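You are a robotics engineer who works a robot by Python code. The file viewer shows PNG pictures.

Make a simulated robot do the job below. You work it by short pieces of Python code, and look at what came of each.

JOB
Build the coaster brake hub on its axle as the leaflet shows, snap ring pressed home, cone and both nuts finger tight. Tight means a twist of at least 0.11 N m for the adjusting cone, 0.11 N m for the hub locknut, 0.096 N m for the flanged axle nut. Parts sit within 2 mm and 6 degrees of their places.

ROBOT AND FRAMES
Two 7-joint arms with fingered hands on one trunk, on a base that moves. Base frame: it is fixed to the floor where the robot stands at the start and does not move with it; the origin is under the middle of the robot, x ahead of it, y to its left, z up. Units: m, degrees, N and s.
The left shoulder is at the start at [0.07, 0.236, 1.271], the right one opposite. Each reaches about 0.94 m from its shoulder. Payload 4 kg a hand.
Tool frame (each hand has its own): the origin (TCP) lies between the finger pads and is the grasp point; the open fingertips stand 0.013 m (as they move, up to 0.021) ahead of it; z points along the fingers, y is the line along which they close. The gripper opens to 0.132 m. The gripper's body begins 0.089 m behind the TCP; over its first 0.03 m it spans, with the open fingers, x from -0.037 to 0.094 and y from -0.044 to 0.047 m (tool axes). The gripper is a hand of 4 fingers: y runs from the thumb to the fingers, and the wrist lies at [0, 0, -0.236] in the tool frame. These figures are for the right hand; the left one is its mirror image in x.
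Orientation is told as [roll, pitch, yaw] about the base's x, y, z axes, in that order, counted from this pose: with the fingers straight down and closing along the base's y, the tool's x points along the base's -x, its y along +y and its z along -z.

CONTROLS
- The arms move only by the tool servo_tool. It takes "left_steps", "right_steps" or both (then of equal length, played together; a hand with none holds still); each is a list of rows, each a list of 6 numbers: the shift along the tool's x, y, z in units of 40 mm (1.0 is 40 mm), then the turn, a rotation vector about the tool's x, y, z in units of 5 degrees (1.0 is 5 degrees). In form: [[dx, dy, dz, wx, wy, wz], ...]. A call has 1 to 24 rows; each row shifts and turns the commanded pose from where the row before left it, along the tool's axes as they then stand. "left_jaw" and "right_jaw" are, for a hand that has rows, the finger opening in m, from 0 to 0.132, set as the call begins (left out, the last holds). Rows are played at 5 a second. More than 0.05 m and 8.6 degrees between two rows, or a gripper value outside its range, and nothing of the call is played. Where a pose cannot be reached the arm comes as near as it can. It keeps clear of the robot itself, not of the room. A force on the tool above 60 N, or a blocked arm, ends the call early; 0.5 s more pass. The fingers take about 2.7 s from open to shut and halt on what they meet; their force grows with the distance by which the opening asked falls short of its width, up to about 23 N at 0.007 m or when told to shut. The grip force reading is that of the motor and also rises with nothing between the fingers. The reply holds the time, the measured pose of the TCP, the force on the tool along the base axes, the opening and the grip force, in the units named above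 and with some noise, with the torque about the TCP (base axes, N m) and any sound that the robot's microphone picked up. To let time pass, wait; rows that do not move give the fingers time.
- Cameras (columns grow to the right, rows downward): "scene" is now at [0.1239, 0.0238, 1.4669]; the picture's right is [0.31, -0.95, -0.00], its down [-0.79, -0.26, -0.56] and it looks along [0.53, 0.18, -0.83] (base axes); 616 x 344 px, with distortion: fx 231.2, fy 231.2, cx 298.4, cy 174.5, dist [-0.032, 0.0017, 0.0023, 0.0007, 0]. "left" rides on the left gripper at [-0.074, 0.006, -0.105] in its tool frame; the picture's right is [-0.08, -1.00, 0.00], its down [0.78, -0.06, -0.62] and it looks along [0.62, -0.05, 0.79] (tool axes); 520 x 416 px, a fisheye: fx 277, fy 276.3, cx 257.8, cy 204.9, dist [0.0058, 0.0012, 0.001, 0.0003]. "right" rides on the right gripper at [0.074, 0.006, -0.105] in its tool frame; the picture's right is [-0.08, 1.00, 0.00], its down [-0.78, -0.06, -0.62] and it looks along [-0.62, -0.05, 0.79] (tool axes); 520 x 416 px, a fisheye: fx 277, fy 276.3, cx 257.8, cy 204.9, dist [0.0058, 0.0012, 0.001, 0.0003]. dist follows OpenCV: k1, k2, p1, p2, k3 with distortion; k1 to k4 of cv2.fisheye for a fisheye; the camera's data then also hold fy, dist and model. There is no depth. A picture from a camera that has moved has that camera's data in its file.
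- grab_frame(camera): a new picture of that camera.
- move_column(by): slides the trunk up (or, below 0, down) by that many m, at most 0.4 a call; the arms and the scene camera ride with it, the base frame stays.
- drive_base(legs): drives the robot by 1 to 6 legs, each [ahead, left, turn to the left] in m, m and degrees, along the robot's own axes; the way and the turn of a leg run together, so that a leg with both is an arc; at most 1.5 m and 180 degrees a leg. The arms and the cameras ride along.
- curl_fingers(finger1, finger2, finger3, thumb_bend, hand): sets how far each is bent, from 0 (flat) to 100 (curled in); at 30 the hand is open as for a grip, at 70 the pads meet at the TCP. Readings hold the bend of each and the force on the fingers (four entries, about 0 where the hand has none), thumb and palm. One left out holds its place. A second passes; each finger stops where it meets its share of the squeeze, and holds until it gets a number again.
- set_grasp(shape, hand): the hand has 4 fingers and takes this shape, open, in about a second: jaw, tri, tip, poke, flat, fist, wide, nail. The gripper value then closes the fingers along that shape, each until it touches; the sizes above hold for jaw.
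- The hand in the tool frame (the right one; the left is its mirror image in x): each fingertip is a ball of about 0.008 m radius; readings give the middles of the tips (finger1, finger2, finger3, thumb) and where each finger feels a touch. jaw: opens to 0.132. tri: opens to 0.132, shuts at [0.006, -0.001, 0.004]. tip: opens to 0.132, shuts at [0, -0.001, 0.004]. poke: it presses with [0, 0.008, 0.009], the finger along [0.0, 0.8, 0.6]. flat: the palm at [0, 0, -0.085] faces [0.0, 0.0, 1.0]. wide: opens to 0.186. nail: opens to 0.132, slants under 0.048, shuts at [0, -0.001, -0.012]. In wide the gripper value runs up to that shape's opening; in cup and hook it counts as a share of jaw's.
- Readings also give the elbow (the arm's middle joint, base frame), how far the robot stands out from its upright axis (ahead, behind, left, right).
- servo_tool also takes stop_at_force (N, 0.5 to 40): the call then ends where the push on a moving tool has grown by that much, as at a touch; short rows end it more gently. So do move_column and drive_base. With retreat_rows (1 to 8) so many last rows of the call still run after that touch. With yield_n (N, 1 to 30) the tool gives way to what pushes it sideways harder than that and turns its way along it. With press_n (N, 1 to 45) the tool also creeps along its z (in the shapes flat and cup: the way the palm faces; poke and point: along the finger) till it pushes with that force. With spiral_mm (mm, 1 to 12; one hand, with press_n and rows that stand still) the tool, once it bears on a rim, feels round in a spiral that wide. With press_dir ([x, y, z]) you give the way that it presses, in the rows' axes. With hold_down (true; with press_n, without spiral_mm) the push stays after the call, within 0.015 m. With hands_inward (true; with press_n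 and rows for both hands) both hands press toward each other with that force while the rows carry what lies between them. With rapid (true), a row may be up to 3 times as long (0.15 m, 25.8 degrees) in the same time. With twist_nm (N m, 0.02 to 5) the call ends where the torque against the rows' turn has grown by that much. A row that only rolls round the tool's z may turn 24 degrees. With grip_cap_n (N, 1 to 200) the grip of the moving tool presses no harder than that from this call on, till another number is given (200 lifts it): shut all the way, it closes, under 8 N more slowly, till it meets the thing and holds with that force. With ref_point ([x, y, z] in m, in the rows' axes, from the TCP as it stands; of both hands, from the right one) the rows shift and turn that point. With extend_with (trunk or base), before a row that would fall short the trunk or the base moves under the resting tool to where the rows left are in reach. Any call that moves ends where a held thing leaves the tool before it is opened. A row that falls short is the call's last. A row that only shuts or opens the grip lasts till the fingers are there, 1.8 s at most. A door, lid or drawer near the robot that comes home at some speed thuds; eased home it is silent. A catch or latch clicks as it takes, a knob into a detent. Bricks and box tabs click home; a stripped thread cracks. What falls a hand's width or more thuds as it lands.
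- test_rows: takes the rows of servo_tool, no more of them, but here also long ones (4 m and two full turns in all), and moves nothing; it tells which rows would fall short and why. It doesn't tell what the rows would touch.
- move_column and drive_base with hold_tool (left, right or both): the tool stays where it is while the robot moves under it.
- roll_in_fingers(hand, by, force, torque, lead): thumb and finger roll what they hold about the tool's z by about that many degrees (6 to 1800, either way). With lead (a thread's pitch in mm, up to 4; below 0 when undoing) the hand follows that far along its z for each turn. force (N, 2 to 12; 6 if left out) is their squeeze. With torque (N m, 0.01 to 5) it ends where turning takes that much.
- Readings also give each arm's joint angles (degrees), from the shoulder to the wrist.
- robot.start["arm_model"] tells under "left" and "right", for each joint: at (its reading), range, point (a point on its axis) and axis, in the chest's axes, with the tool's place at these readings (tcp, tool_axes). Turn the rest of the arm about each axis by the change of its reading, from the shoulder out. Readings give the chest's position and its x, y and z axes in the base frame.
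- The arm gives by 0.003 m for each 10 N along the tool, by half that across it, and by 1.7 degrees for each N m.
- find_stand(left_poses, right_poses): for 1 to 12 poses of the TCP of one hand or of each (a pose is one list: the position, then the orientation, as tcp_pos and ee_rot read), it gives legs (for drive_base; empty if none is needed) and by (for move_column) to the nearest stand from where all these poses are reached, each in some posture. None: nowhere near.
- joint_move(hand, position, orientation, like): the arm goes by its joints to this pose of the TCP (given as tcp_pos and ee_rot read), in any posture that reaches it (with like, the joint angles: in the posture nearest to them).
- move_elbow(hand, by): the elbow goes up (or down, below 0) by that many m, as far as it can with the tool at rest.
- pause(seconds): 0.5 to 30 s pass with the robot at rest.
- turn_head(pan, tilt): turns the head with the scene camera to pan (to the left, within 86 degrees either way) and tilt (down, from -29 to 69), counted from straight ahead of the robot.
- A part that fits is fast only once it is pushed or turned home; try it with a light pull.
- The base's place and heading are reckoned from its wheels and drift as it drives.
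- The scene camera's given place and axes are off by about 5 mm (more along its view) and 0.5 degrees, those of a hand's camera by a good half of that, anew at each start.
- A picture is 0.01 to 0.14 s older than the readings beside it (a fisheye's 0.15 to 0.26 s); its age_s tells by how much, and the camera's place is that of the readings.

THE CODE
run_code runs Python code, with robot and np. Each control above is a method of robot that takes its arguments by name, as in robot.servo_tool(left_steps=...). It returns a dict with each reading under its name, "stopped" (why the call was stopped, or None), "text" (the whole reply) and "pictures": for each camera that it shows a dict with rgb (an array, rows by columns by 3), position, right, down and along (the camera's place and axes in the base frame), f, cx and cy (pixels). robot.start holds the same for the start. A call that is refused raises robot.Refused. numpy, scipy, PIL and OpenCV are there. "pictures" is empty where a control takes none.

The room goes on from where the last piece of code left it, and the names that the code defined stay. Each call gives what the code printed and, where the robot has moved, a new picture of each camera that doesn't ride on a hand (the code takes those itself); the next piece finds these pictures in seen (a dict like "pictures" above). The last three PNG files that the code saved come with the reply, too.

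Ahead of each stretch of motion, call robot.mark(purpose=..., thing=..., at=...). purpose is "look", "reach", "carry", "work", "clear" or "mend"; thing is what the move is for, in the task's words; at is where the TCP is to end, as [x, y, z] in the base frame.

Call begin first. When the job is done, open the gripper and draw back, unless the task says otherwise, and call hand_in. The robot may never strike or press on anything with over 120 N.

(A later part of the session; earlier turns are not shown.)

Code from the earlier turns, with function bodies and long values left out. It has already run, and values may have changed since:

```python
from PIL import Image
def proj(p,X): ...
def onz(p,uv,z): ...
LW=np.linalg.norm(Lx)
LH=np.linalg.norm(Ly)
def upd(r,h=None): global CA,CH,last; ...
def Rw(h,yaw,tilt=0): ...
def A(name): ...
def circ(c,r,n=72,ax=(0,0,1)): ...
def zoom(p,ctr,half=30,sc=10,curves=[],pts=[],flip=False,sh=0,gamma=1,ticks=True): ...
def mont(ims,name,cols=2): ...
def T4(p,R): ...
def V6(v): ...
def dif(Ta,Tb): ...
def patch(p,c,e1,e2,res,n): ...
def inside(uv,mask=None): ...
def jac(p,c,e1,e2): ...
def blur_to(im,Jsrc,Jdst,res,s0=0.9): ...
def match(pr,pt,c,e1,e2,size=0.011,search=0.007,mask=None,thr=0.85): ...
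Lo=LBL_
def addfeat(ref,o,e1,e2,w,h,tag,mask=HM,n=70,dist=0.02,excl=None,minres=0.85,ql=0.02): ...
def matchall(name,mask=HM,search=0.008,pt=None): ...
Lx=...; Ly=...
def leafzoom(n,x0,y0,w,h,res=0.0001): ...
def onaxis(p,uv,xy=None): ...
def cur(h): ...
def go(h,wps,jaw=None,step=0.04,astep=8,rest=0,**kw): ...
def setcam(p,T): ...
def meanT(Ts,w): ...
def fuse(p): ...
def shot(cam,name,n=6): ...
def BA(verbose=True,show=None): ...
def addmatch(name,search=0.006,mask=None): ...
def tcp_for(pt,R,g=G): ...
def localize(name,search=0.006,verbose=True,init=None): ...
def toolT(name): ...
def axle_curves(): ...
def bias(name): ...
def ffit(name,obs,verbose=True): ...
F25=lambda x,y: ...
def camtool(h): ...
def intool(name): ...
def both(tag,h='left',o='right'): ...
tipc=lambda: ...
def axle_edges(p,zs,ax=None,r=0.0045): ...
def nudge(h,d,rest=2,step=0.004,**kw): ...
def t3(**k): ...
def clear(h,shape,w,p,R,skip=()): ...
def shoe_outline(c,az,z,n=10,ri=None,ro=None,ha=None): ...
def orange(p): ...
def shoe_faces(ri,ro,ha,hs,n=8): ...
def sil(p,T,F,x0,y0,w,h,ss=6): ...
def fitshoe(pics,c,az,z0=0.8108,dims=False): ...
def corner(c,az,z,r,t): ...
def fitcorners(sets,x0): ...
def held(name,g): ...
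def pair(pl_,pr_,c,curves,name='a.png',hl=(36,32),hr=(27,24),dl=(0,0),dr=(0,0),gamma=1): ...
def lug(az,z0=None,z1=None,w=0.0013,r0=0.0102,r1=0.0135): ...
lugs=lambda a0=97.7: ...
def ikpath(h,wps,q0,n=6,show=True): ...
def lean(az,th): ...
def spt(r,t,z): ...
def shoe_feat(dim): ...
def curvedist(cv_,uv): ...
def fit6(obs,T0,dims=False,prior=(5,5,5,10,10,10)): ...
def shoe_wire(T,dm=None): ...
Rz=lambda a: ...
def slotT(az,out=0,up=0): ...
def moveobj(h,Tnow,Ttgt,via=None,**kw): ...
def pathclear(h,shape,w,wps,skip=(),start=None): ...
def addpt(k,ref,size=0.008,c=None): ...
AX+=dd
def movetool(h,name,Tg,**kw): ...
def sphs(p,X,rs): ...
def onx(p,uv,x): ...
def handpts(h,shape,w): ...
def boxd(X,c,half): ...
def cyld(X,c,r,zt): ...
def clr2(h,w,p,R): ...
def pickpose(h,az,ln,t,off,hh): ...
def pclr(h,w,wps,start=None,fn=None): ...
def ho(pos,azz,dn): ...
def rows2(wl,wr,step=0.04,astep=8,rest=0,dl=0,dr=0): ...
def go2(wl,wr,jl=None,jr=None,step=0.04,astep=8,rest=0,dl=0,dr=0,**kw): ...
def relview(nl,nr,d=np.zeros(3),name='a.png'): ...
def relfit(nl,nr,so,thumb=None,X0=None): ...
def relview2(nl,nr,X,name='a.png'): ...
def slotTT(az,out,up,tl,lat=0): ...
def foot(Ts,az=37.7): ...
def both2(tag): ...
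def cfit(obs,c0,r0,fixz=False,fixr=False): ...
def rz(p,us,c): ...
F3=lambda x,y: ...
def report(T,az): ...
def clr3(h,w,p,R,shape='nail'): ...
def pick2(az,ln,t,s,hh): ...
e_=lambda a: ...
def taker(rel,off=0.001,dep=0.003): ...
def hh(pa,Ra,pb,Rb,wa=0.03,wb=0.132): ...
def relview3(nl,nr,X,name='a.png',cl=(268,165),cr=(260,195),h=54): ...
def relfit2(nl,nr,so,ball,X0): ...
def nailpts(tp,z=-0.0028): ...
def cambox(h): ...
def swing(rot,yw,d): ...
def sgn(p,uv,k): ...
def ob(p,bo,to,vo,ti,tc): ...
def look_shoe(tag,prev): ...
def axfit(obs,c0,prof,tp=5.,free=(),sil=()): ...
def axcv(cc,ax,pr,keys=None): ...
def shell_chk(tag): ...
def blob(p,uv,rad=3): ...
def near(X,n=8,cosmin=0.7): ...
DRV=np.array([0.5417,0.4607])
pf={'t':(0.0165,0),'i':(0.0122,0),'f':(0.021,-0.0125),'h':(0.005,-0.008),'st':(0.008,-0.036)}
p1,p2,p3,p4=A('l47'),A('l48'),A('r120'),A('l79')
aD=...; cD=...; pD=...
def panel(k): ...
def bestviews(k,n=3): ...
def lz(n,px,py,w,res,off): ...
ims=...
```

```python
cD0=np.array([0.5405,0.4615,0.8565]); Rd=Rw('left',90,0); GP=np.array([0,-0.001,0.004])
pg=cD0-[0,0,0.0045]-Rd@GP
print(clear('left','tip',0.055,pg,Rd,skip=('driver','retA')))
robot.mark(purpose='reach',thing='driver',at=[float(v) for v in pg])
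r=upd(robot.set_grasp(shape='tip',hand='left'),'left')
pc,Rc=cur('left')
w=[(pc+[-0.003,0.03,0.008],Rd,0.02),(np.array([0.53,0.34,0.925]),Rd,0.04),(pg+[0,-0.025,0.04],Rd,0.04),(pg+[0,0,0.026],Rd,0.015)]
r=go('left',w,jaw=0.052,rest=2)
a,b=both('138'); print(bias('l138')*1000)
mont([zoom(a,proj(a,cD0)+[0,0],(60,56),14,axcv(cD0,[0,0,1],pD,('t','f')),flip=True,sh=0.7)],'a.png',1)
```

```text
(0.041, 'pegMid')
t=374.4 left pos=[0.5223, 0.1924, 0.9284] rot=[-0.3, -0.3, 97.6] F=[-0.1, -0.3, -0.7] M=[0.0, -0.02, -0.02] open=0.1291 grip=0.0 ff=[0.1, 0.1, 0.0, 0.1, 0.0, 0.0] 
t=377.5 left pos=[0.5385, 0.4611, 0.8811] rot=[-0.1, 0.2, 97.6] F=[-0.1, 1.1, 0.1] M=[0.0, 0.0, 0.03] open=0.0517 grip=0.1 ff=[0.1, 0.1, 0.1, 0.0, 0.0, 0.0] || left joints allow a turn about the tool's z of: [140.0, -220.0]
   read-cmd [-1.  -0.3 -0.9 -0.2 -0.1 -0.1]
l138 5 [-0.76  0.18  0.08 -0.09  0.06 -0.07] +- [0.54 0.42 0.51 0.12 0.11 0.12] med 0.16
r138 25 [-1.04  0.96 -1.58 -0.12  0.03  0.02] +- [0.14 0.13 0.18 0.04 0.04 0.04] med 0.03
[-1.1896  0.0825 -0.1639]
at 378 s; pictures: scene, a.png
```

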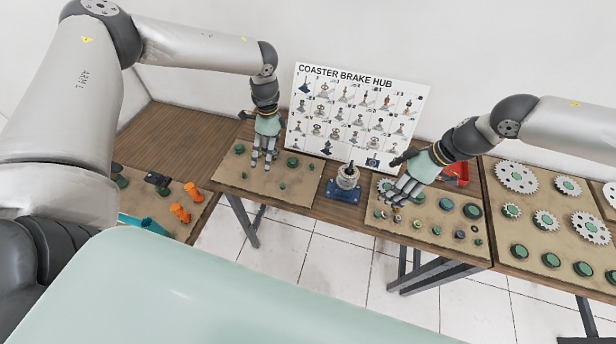

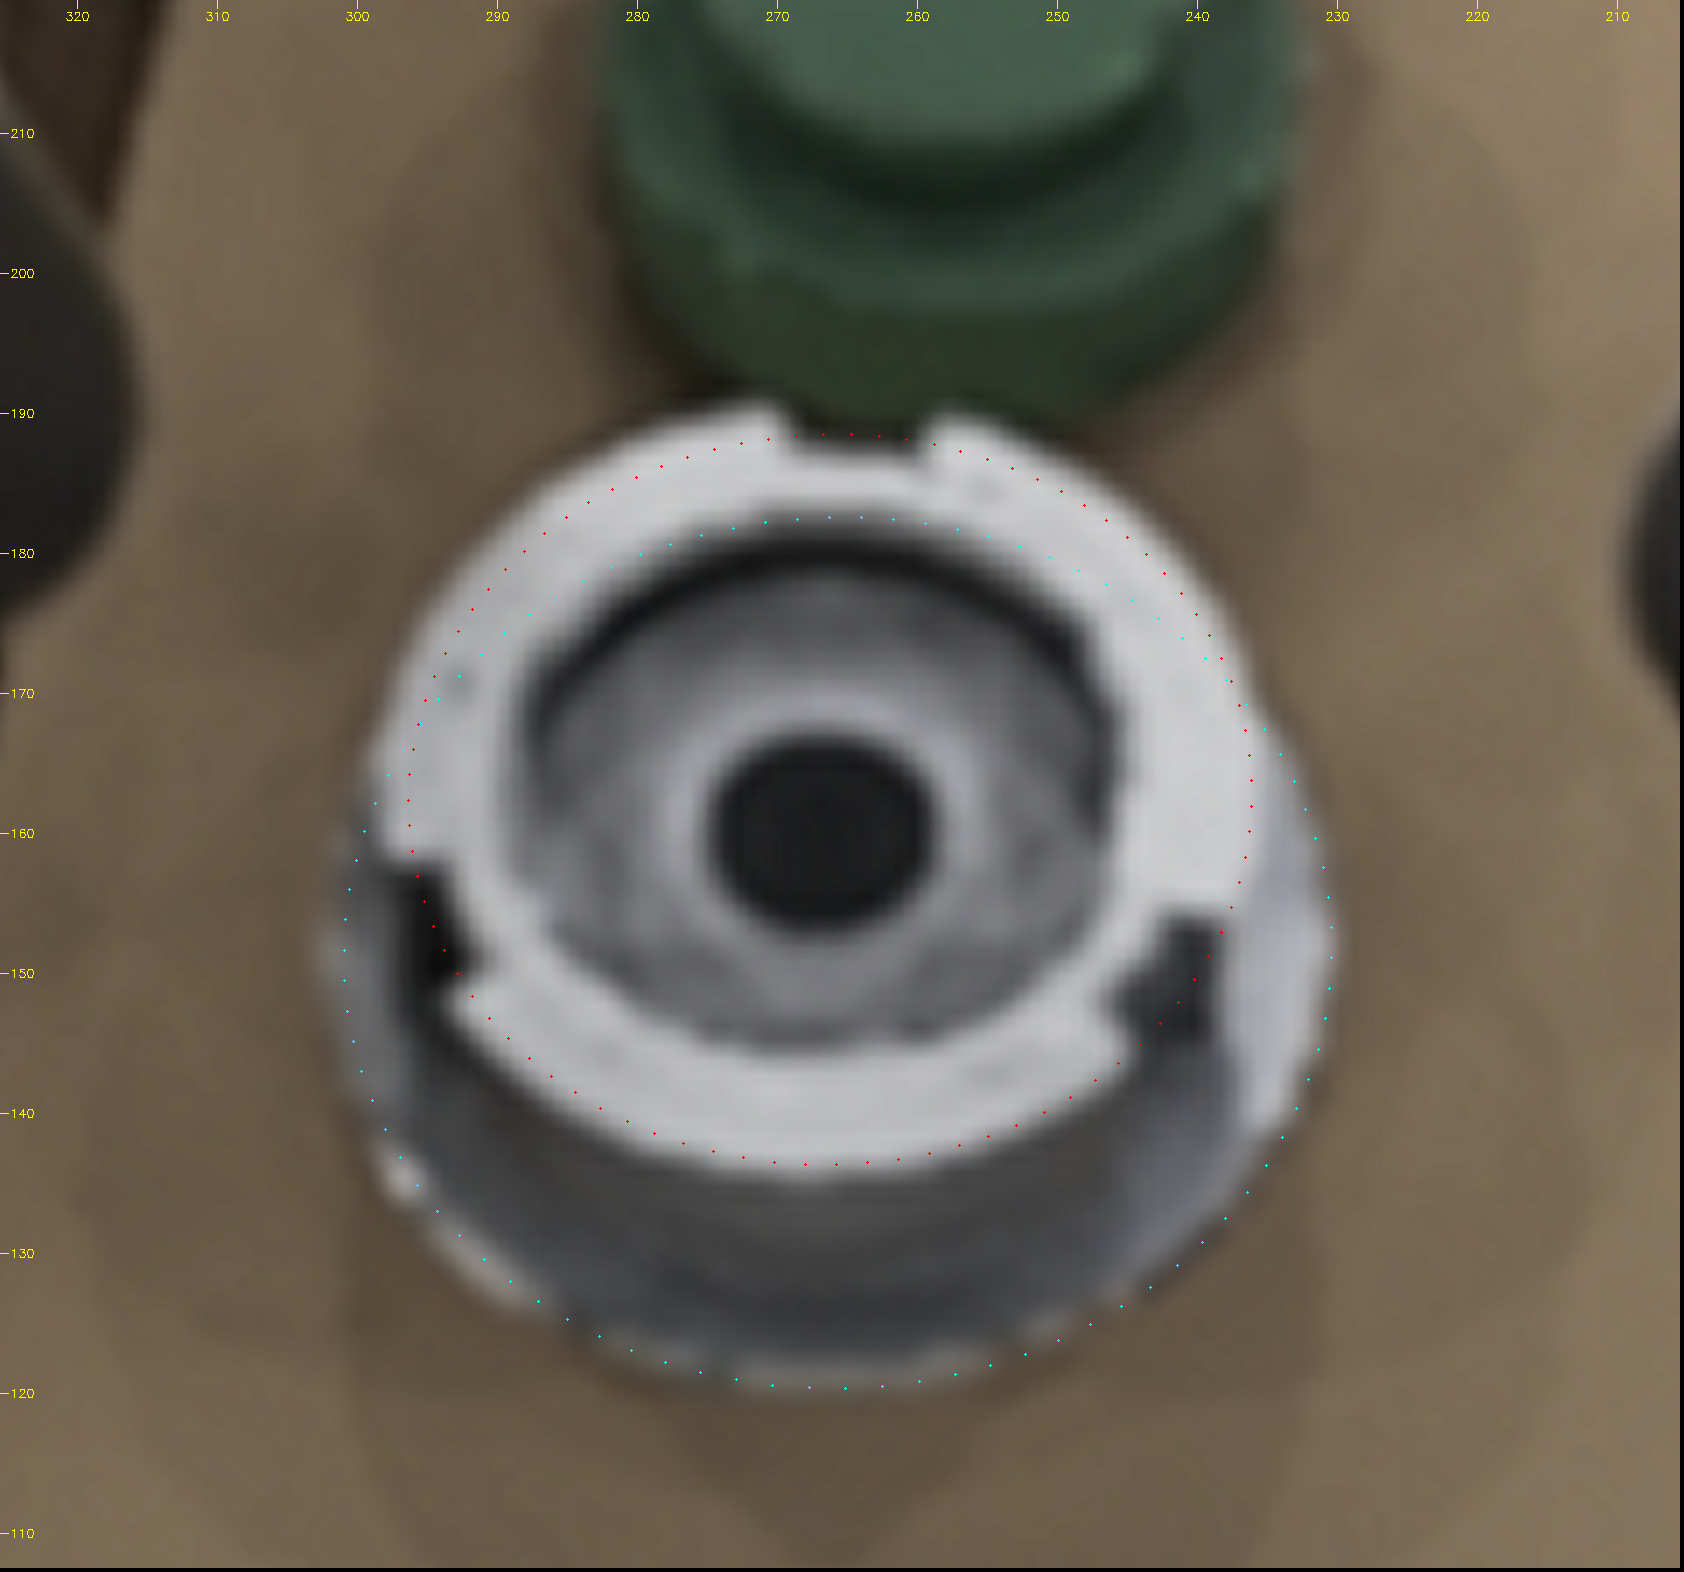

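```python
cD0=cD0+[0.0004,-0.0003,0]
Tg=T4(cD0-[0,0,0.005]-Rd@GP,Rd)
r=movetool('left','l138',Tg,via=[(0,0,0.006)],step=0.004,rest=1)
r=go('left',[],jaw=0.0,rest=4,grip_cap_n=10)
print(r['left_fingertips'],r.get('left_touch'))
a,b=both('139'); print(dif(toolT('l139'),Tg))
mont([zoom(a,proj(a,cD0)+[0,-8],(60,50),14,axcv(cD0,[0,0,1],pD,('t','f')),flip=True,sh=0.7)],'a.png',1)
```

```text
t=378.8 left pos=[0.5402, 0.4605, 0.8561] rot=[-0.2, -0.2, 97.6] F=[0.0, 0.5, -0.8] M=[0.02, -0.03, 0.0] open=0.0517 grip=0.0 ff=[0.0, 0.1, 0.0, 0.0, 0.0, 0.0] || left joints allow a turn about the tool's z of: [140.0, -220.0]
   read-cmd [-0.9 -0.5  0.4  0.  -0.1 -0.2]
t=380.9 left pos=[0.5407, 0.4612, 0.8564] rot=[-0.1, -0.2, 97.6] F=[-1.6, -1.0, 1.2] M=[0.02, 0.03, 0.0] open=0.0301 grip=10.1 ff=[0.0, 10.1, 0.0, 0.0, 7.7, 0.0] || left joints allow a turn about the tool's z of: [140.0, -220.0]
   read-cmd [-0.4  0.2  0.7  0.  -0.  -0.2]
[[-0.0231, 0.0876, -0.0007], [0.0, 0.0221, 0.0055], [0.0237, 0.0916, -0.0032], [0.0003, -0.0235, 0.0028]] [None, [-0.0014, 0.0186, 0.0099], None, [-0.0013, -0.0175, 0.0049]]
l139 4 [-0.8  -1.06  0.33  0.12 -0.06 -0.12] +- [0.54 0.24 0.33 0.1  0.14 0.13] med 0.32
r139 26 [-1.13  0.92 -1.67 -0.09 -0.02  0.02] +- [0.14 0.13 0.17 0.04 0.04 0.04] med 0.04
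[ 0.1211 -1.1173  0.888   0.3389 -0.1002 -0.0925]
at 381 s; pictures: scene, a.png
```

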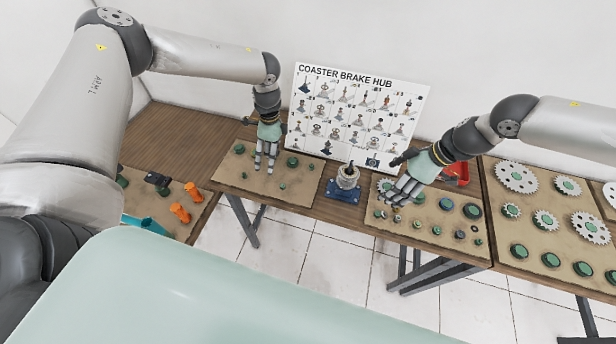

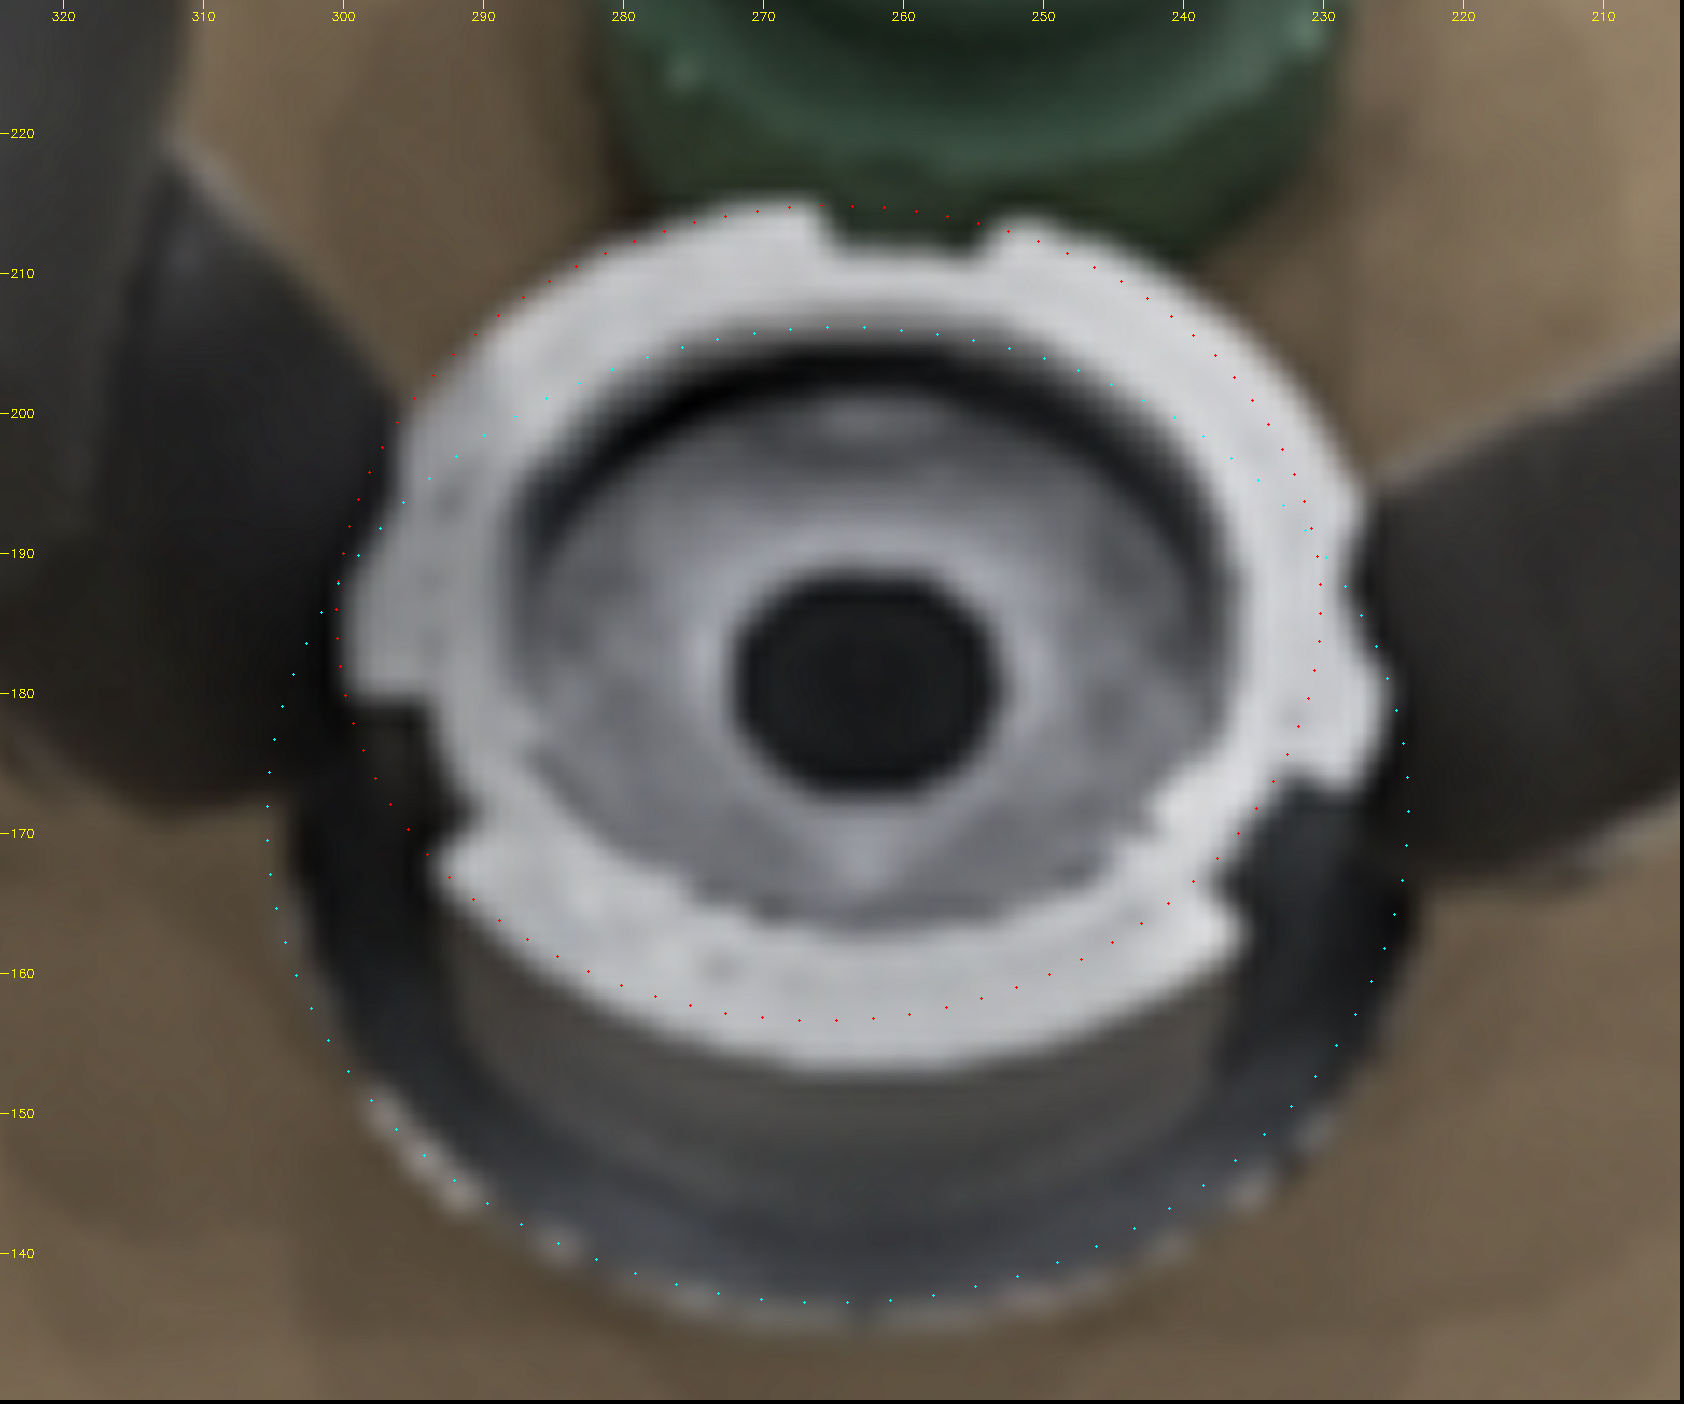

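```python
gD=np.array([-0.0008,0.0006,0.0002]); pc,Rc=cur('left')
pa=np.r_[AX[:2],1.0105]-Rd@gD
robot.mark(purpose='carry',thing='driver',at=[float(pa[0]),float(pa[1]),0.935])
w=[(pc+[0,0,0.006],Rc,0.003),(pc+[0,0,0.04],Rc,0.012),(np.array([0.537,0.40,0.95]),Rd,0.035),(np.array([0.529,0.29,1.008]),Rd,0.04),(pa+[0.001,0.012,0.002],Rd,0.03),(pa,Rd,0.007)]
r=go('left',w,rest=2)
print(r['left_fingertips'],r.get('left_touch'),r.get('left_mean force'))
a,b=both('140')
cc=held('l140',gD); print(cc,(cc[:2]-AX[:2])*1000)
pD['t'][0]=0.0174
cv_=axcv(cc,[0,0,1],pD,('t','f','st'))+[circ(np.r_[AX[:2],0.9695],0.0043)]
mont([zoom(a,proj(a,cc)+[0,-22],(50,62),8,cv_,flip=True,sh=0.7),zoom(b,proj(b,cc-[0,0,0.025]),(34,38),13,cv_,flip=True,sh=0.7)],'a.png')
```

```text
t=385.5 left pos=[0.5205, 0.1918, 1.0113] rot=[0.0, 0.2, 97.7] F=[-0.5, -0.1, -1.8] M=[0.01, -0.01, 0.0] open=0.0295 grip=10.3 ff=[0.1, 7.9, 0.1, 0.0, 8.0, 0.1] || left joints allow a turn about the tool's z of: [180.0, -180.0]
   read-cmd [-2.4 -0.4  0.6 -0.2 -0.  -0. ]
[[-0.023, 0.0786, 0.0033], [0.0003, 0.0211, 0.0049], [0.0225, 0.0857, -0.0001], [0.0003, -0.0235, 0.0028]] [None, [-0.0007, 0.0185, 0.008], None, [-0.0008, -0.0185, 0.0041]] [0.05, 0.09, -1.48]
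l140 33 [-0.88 -0.5  -0.85 -0.13  0.02 -0.15] +- [0.2  0.23 0.2  0.05 0.07 0.04] med 0.09
r140 26 [-1.51 -0.02 -1.95 -0.06 -0.01  0.03] +- [0.14 0.13 0.17 0.04 0.04 0.04] med 0.07
[0.5204 0.1922 1.0098] [-1.8146 -0.7446]
at 386 s; pictures: scene, a.png
```

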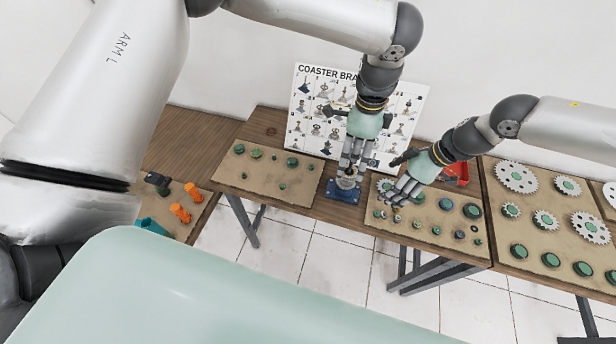

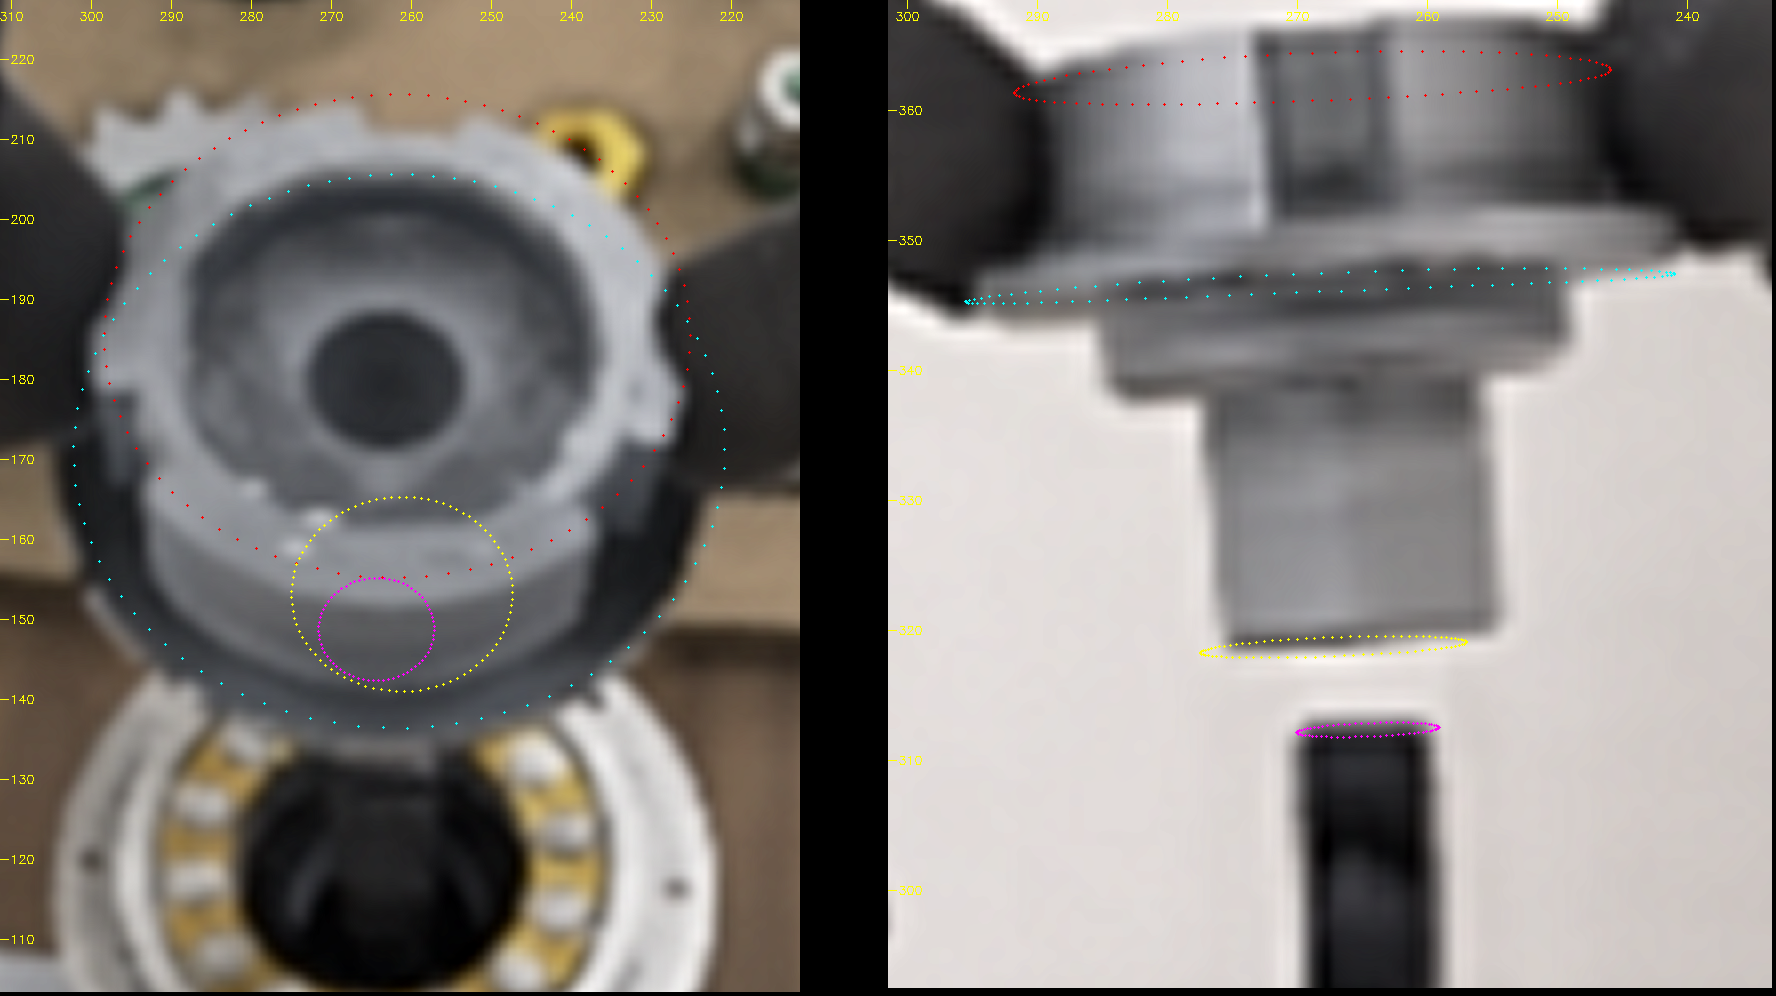

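```python
mont([zoom(b,(268,340),(34,32),26,[],flip=True,sh=0.6)],'a.png',1)
mont([zoom(a,(263,168),(48,52),17,[],flip=True,sh=0.6,gamma=0.7)],'b.png',1)
```

```text
at 386 s; pictures: a.png, b.png
```

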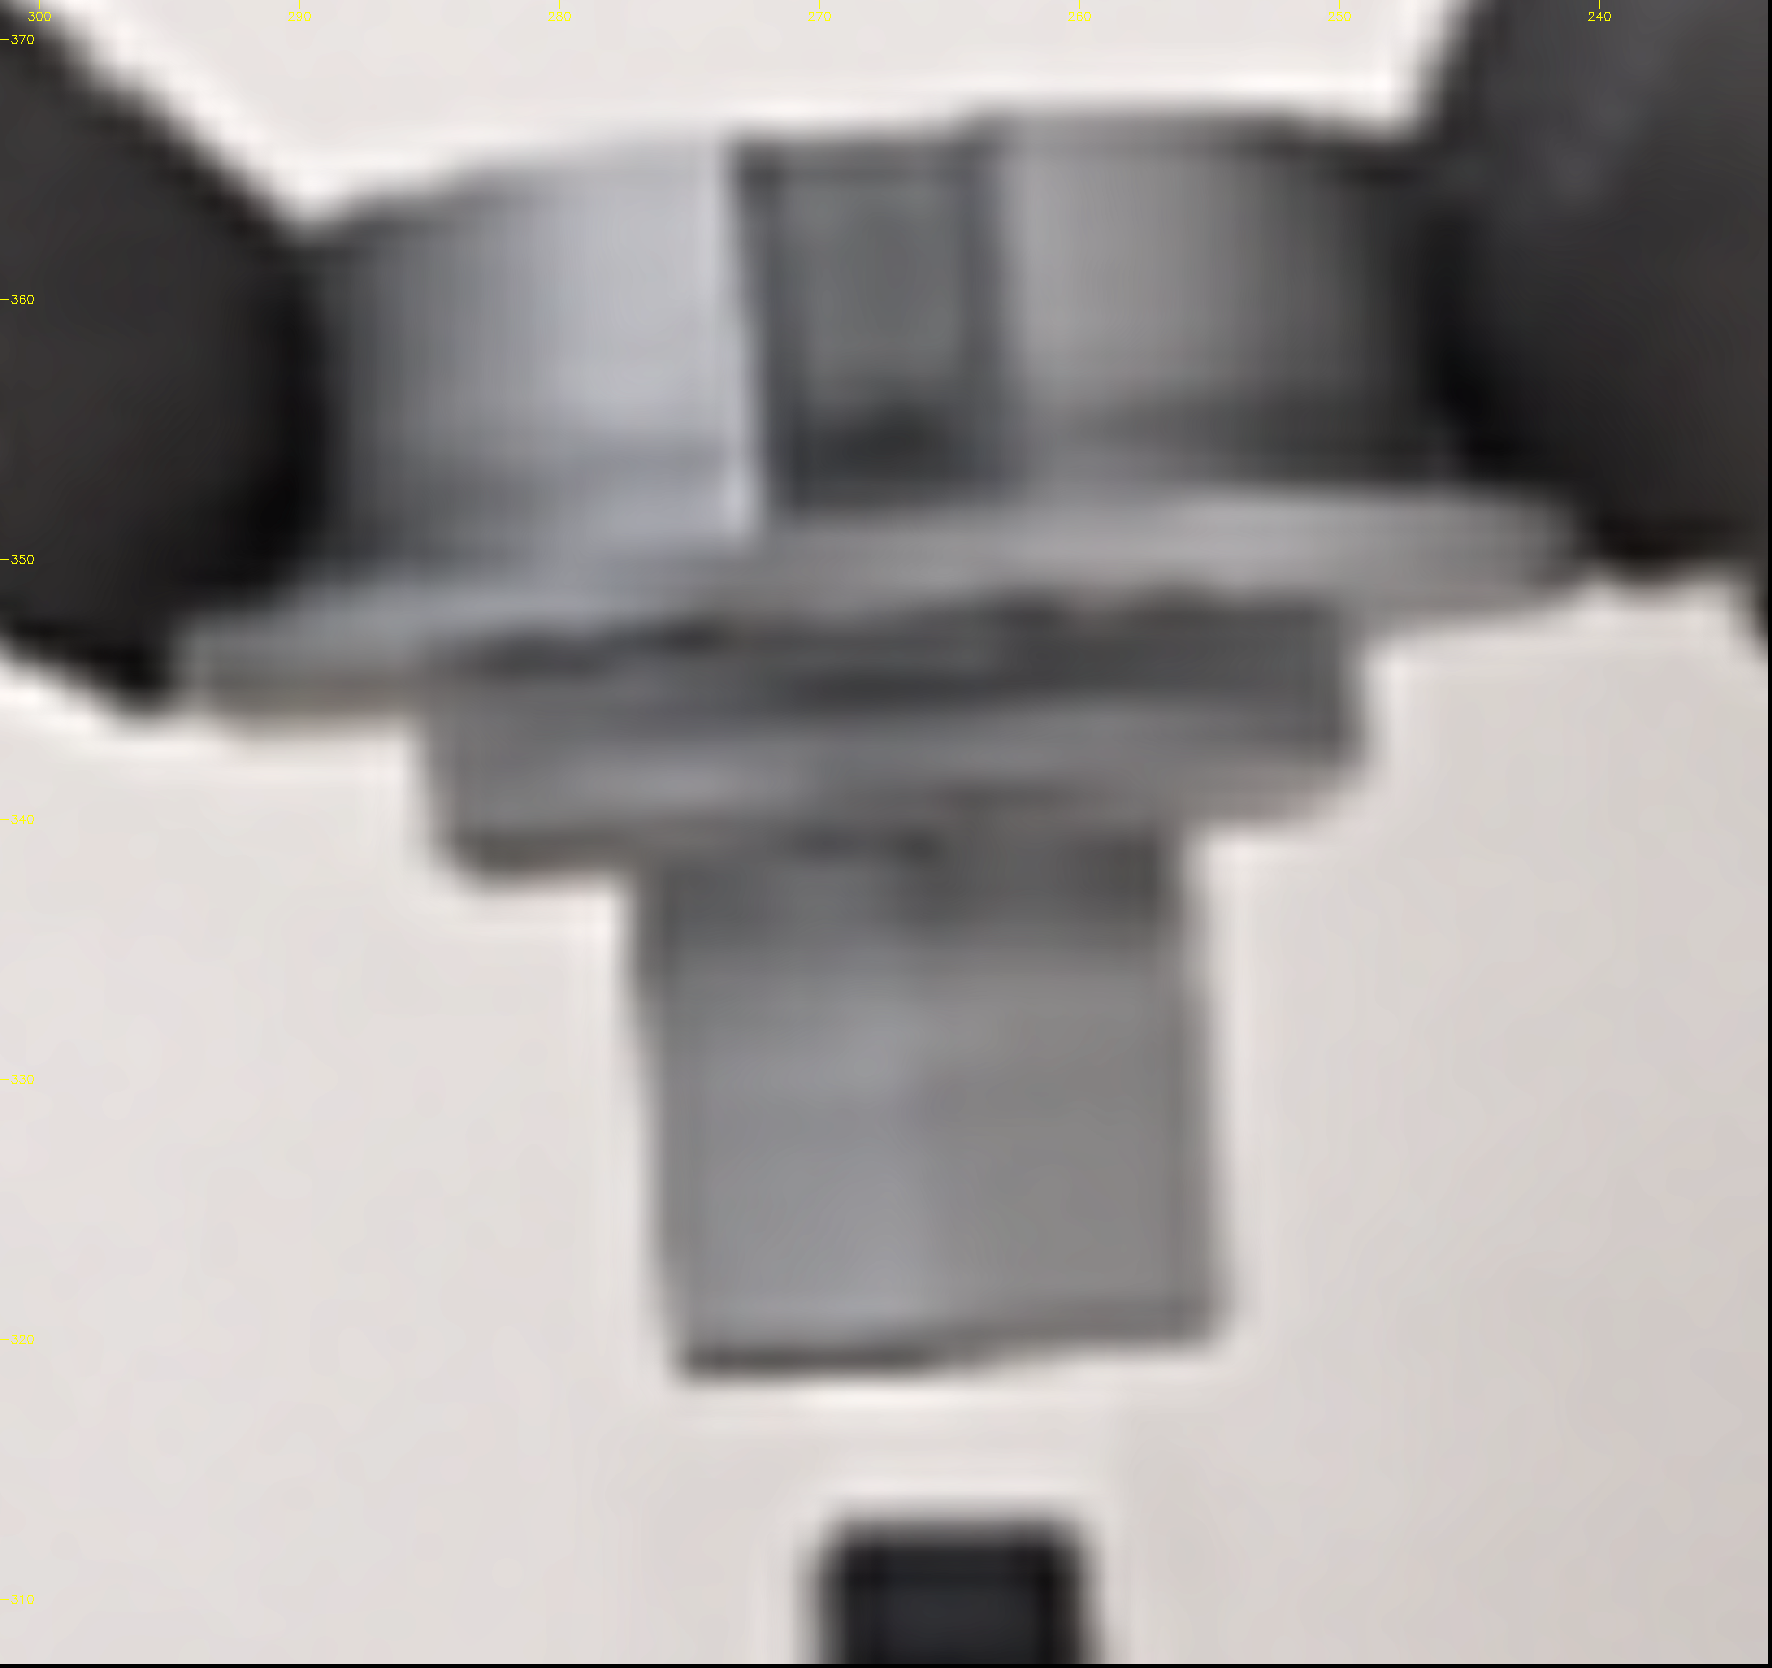

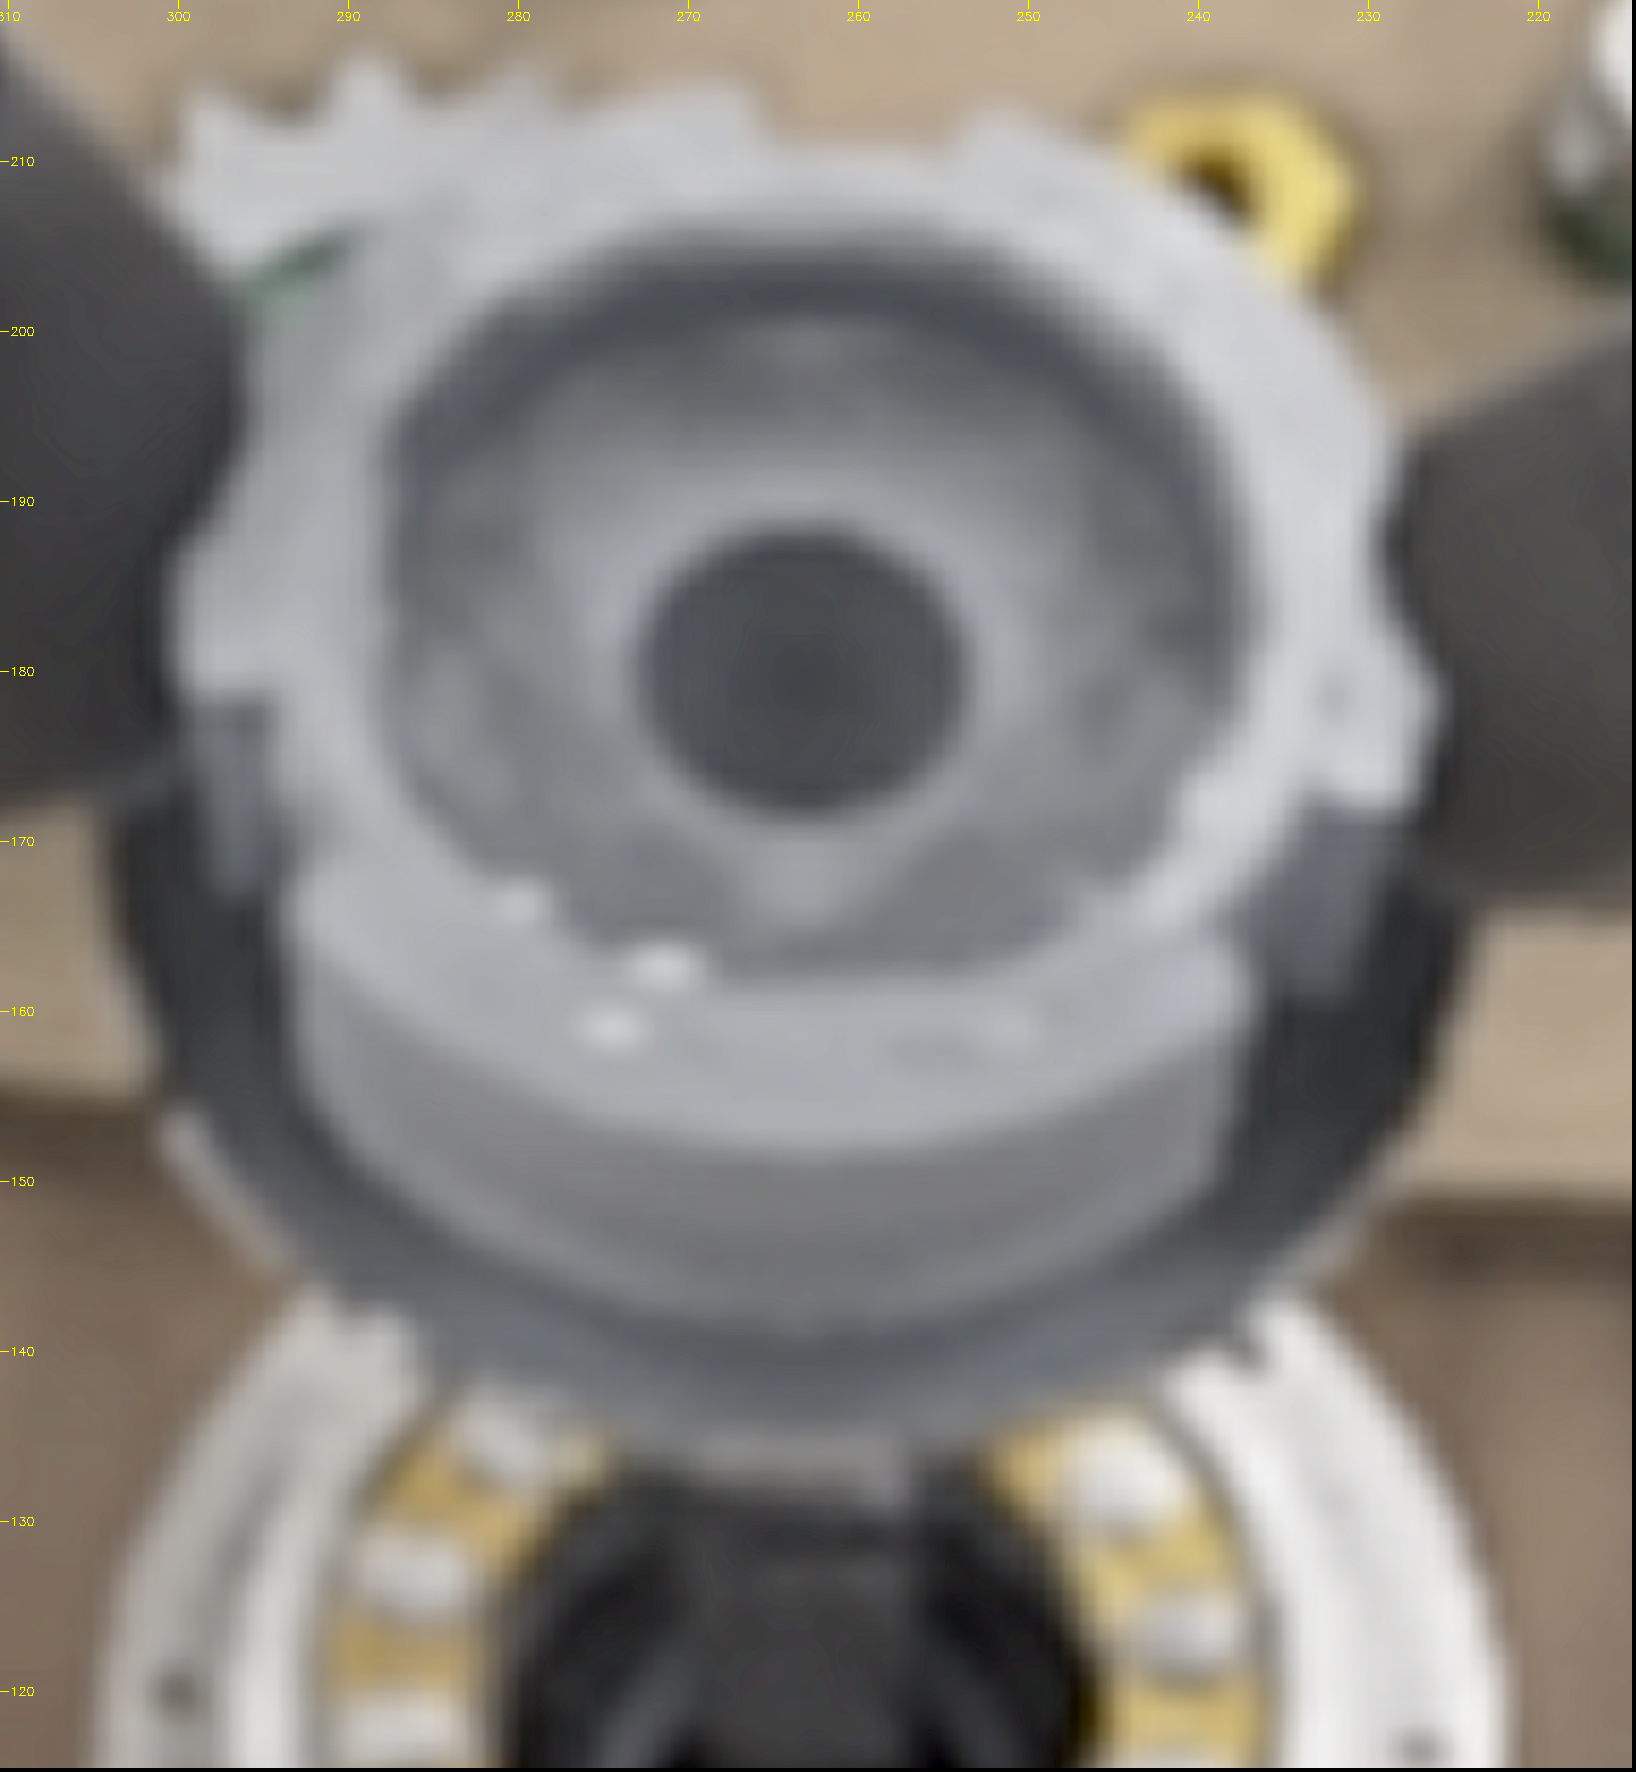

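```python
pf={'t':(0.0174,0),'i':(0.0124,0),'ft':(0.0208,-0.0107),'fb':(0.0208,-0.0132),'fm':(0.0208,-0.012),'bb':(0.0174,-0.0107),'h':(0.0048,-0.005),'st':(0.0083,-0.035),'col':(0.014,-0.016)}
cD,aD,pD=axfit([(b,'t',[(288,362.9),(282,365),(275,366.2),(262,367.3),(253,367.2),(248,366.3)]),(b,'ft',[(290,348.5),(270,351.6),(258,352.5),(246,352.4)]),(b,'fb',[(280,347),(262,349),(253,348.6),(289,343.2),(246,347.3)]),(b,'fm',[(294.5,345.5),(240.5,350)]),(b,'st',[(275.5,318.5),(268,318.3),(256,319.7),(254.3,321)]),
 (a,'t',[(268,214.3),(250,212.7),(240,207.5),(230,196.5),(226,178),(240,159.2),(252,153.5),(263,151.7),(278,154.8),(291,163),(300.3,182)]),(a,'i',[(288.5,188),(263,206.5),(236.7,183),(262,161.5)]),(a,'h',[(273,180),(263.3,188.6),(253.3,180),(263,171.3)]),(a,'bb',[(263,141),(280,145.3),(245,145.5)]),(a,'fm',[(304.5,168),(301,154),(223.7,163),(228,151),(235,143)])],
 cc,pf,tp=5.,free=[('t,bb',0),('i',0),('ft,fb,fm',0),('ft,fb,fm,bb',1),('h',0),('h',1),('st',1),('st',0),('col',0)],sil=[(b,'st',[(277.3,335),(275.8,321),(255.7,336),(254.3,323)]),(b,'col',[(285.2,342),(249,344.5)])])
print(cD,(cD[:2]-AX[:2])*1000,aD,pD); bt=cD+aD*pD['st'][1]; print('bottom',(bt[:2]-AX[:2])*1000,bt[2])
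cv_=axcv(cD,aD,pD)+[circ(np.r_[AX[:2],0.9695],0.0043)]
mont([zoom(a,proj(a,cc)+[0,-22],(50,62),8,cv_,flip=True,sh=0.7),zoom(b,proj(b,cc-[0,0,0.025]),(34,38),13,cv_,flip=True,sh=0.7)],'a.png')
print(axle_edges(b,np.linspace(0.94,0.966,8)))
```

```text
axfit [-0.11  2.35  1.38 -1.76 -2.89 -0.16 -0.19  0.   -0.99 -0.03  0.24 -1.11  0.13  0.01] rms 0.3 sd [0.08 0.13 0.18 0.47 0.29 0.09 0.12 0.12 0.18 0.11 0.31 0.28 0.18 0.25]
[0.5203 0.1946 1.0112] [-1.9198  1.6097] [-0.0503  0.0307  0.9983] {'t': [0.01724, 0.0], 'i': [0.01221, 0.0], 'ft': [0.0208, -0.01169], 'fb': [0.0208, -0.01419], 'fm': [0.0208, -0.01299], 'bb': [0.01724, -0.01169], 'h': [0.00477, -0.00476], 'st': [0.00843, -0.03611], 'col': [0.01401, -0.016]}
bottom [-0.1018  0.5018] 0.9751192253119838
(array([-0.9957, -0.0922,  0.    ]), array([0.1597, 4.1317]), array([0.0625, 0.0701]))
at 386 s; pictures: a.png
```

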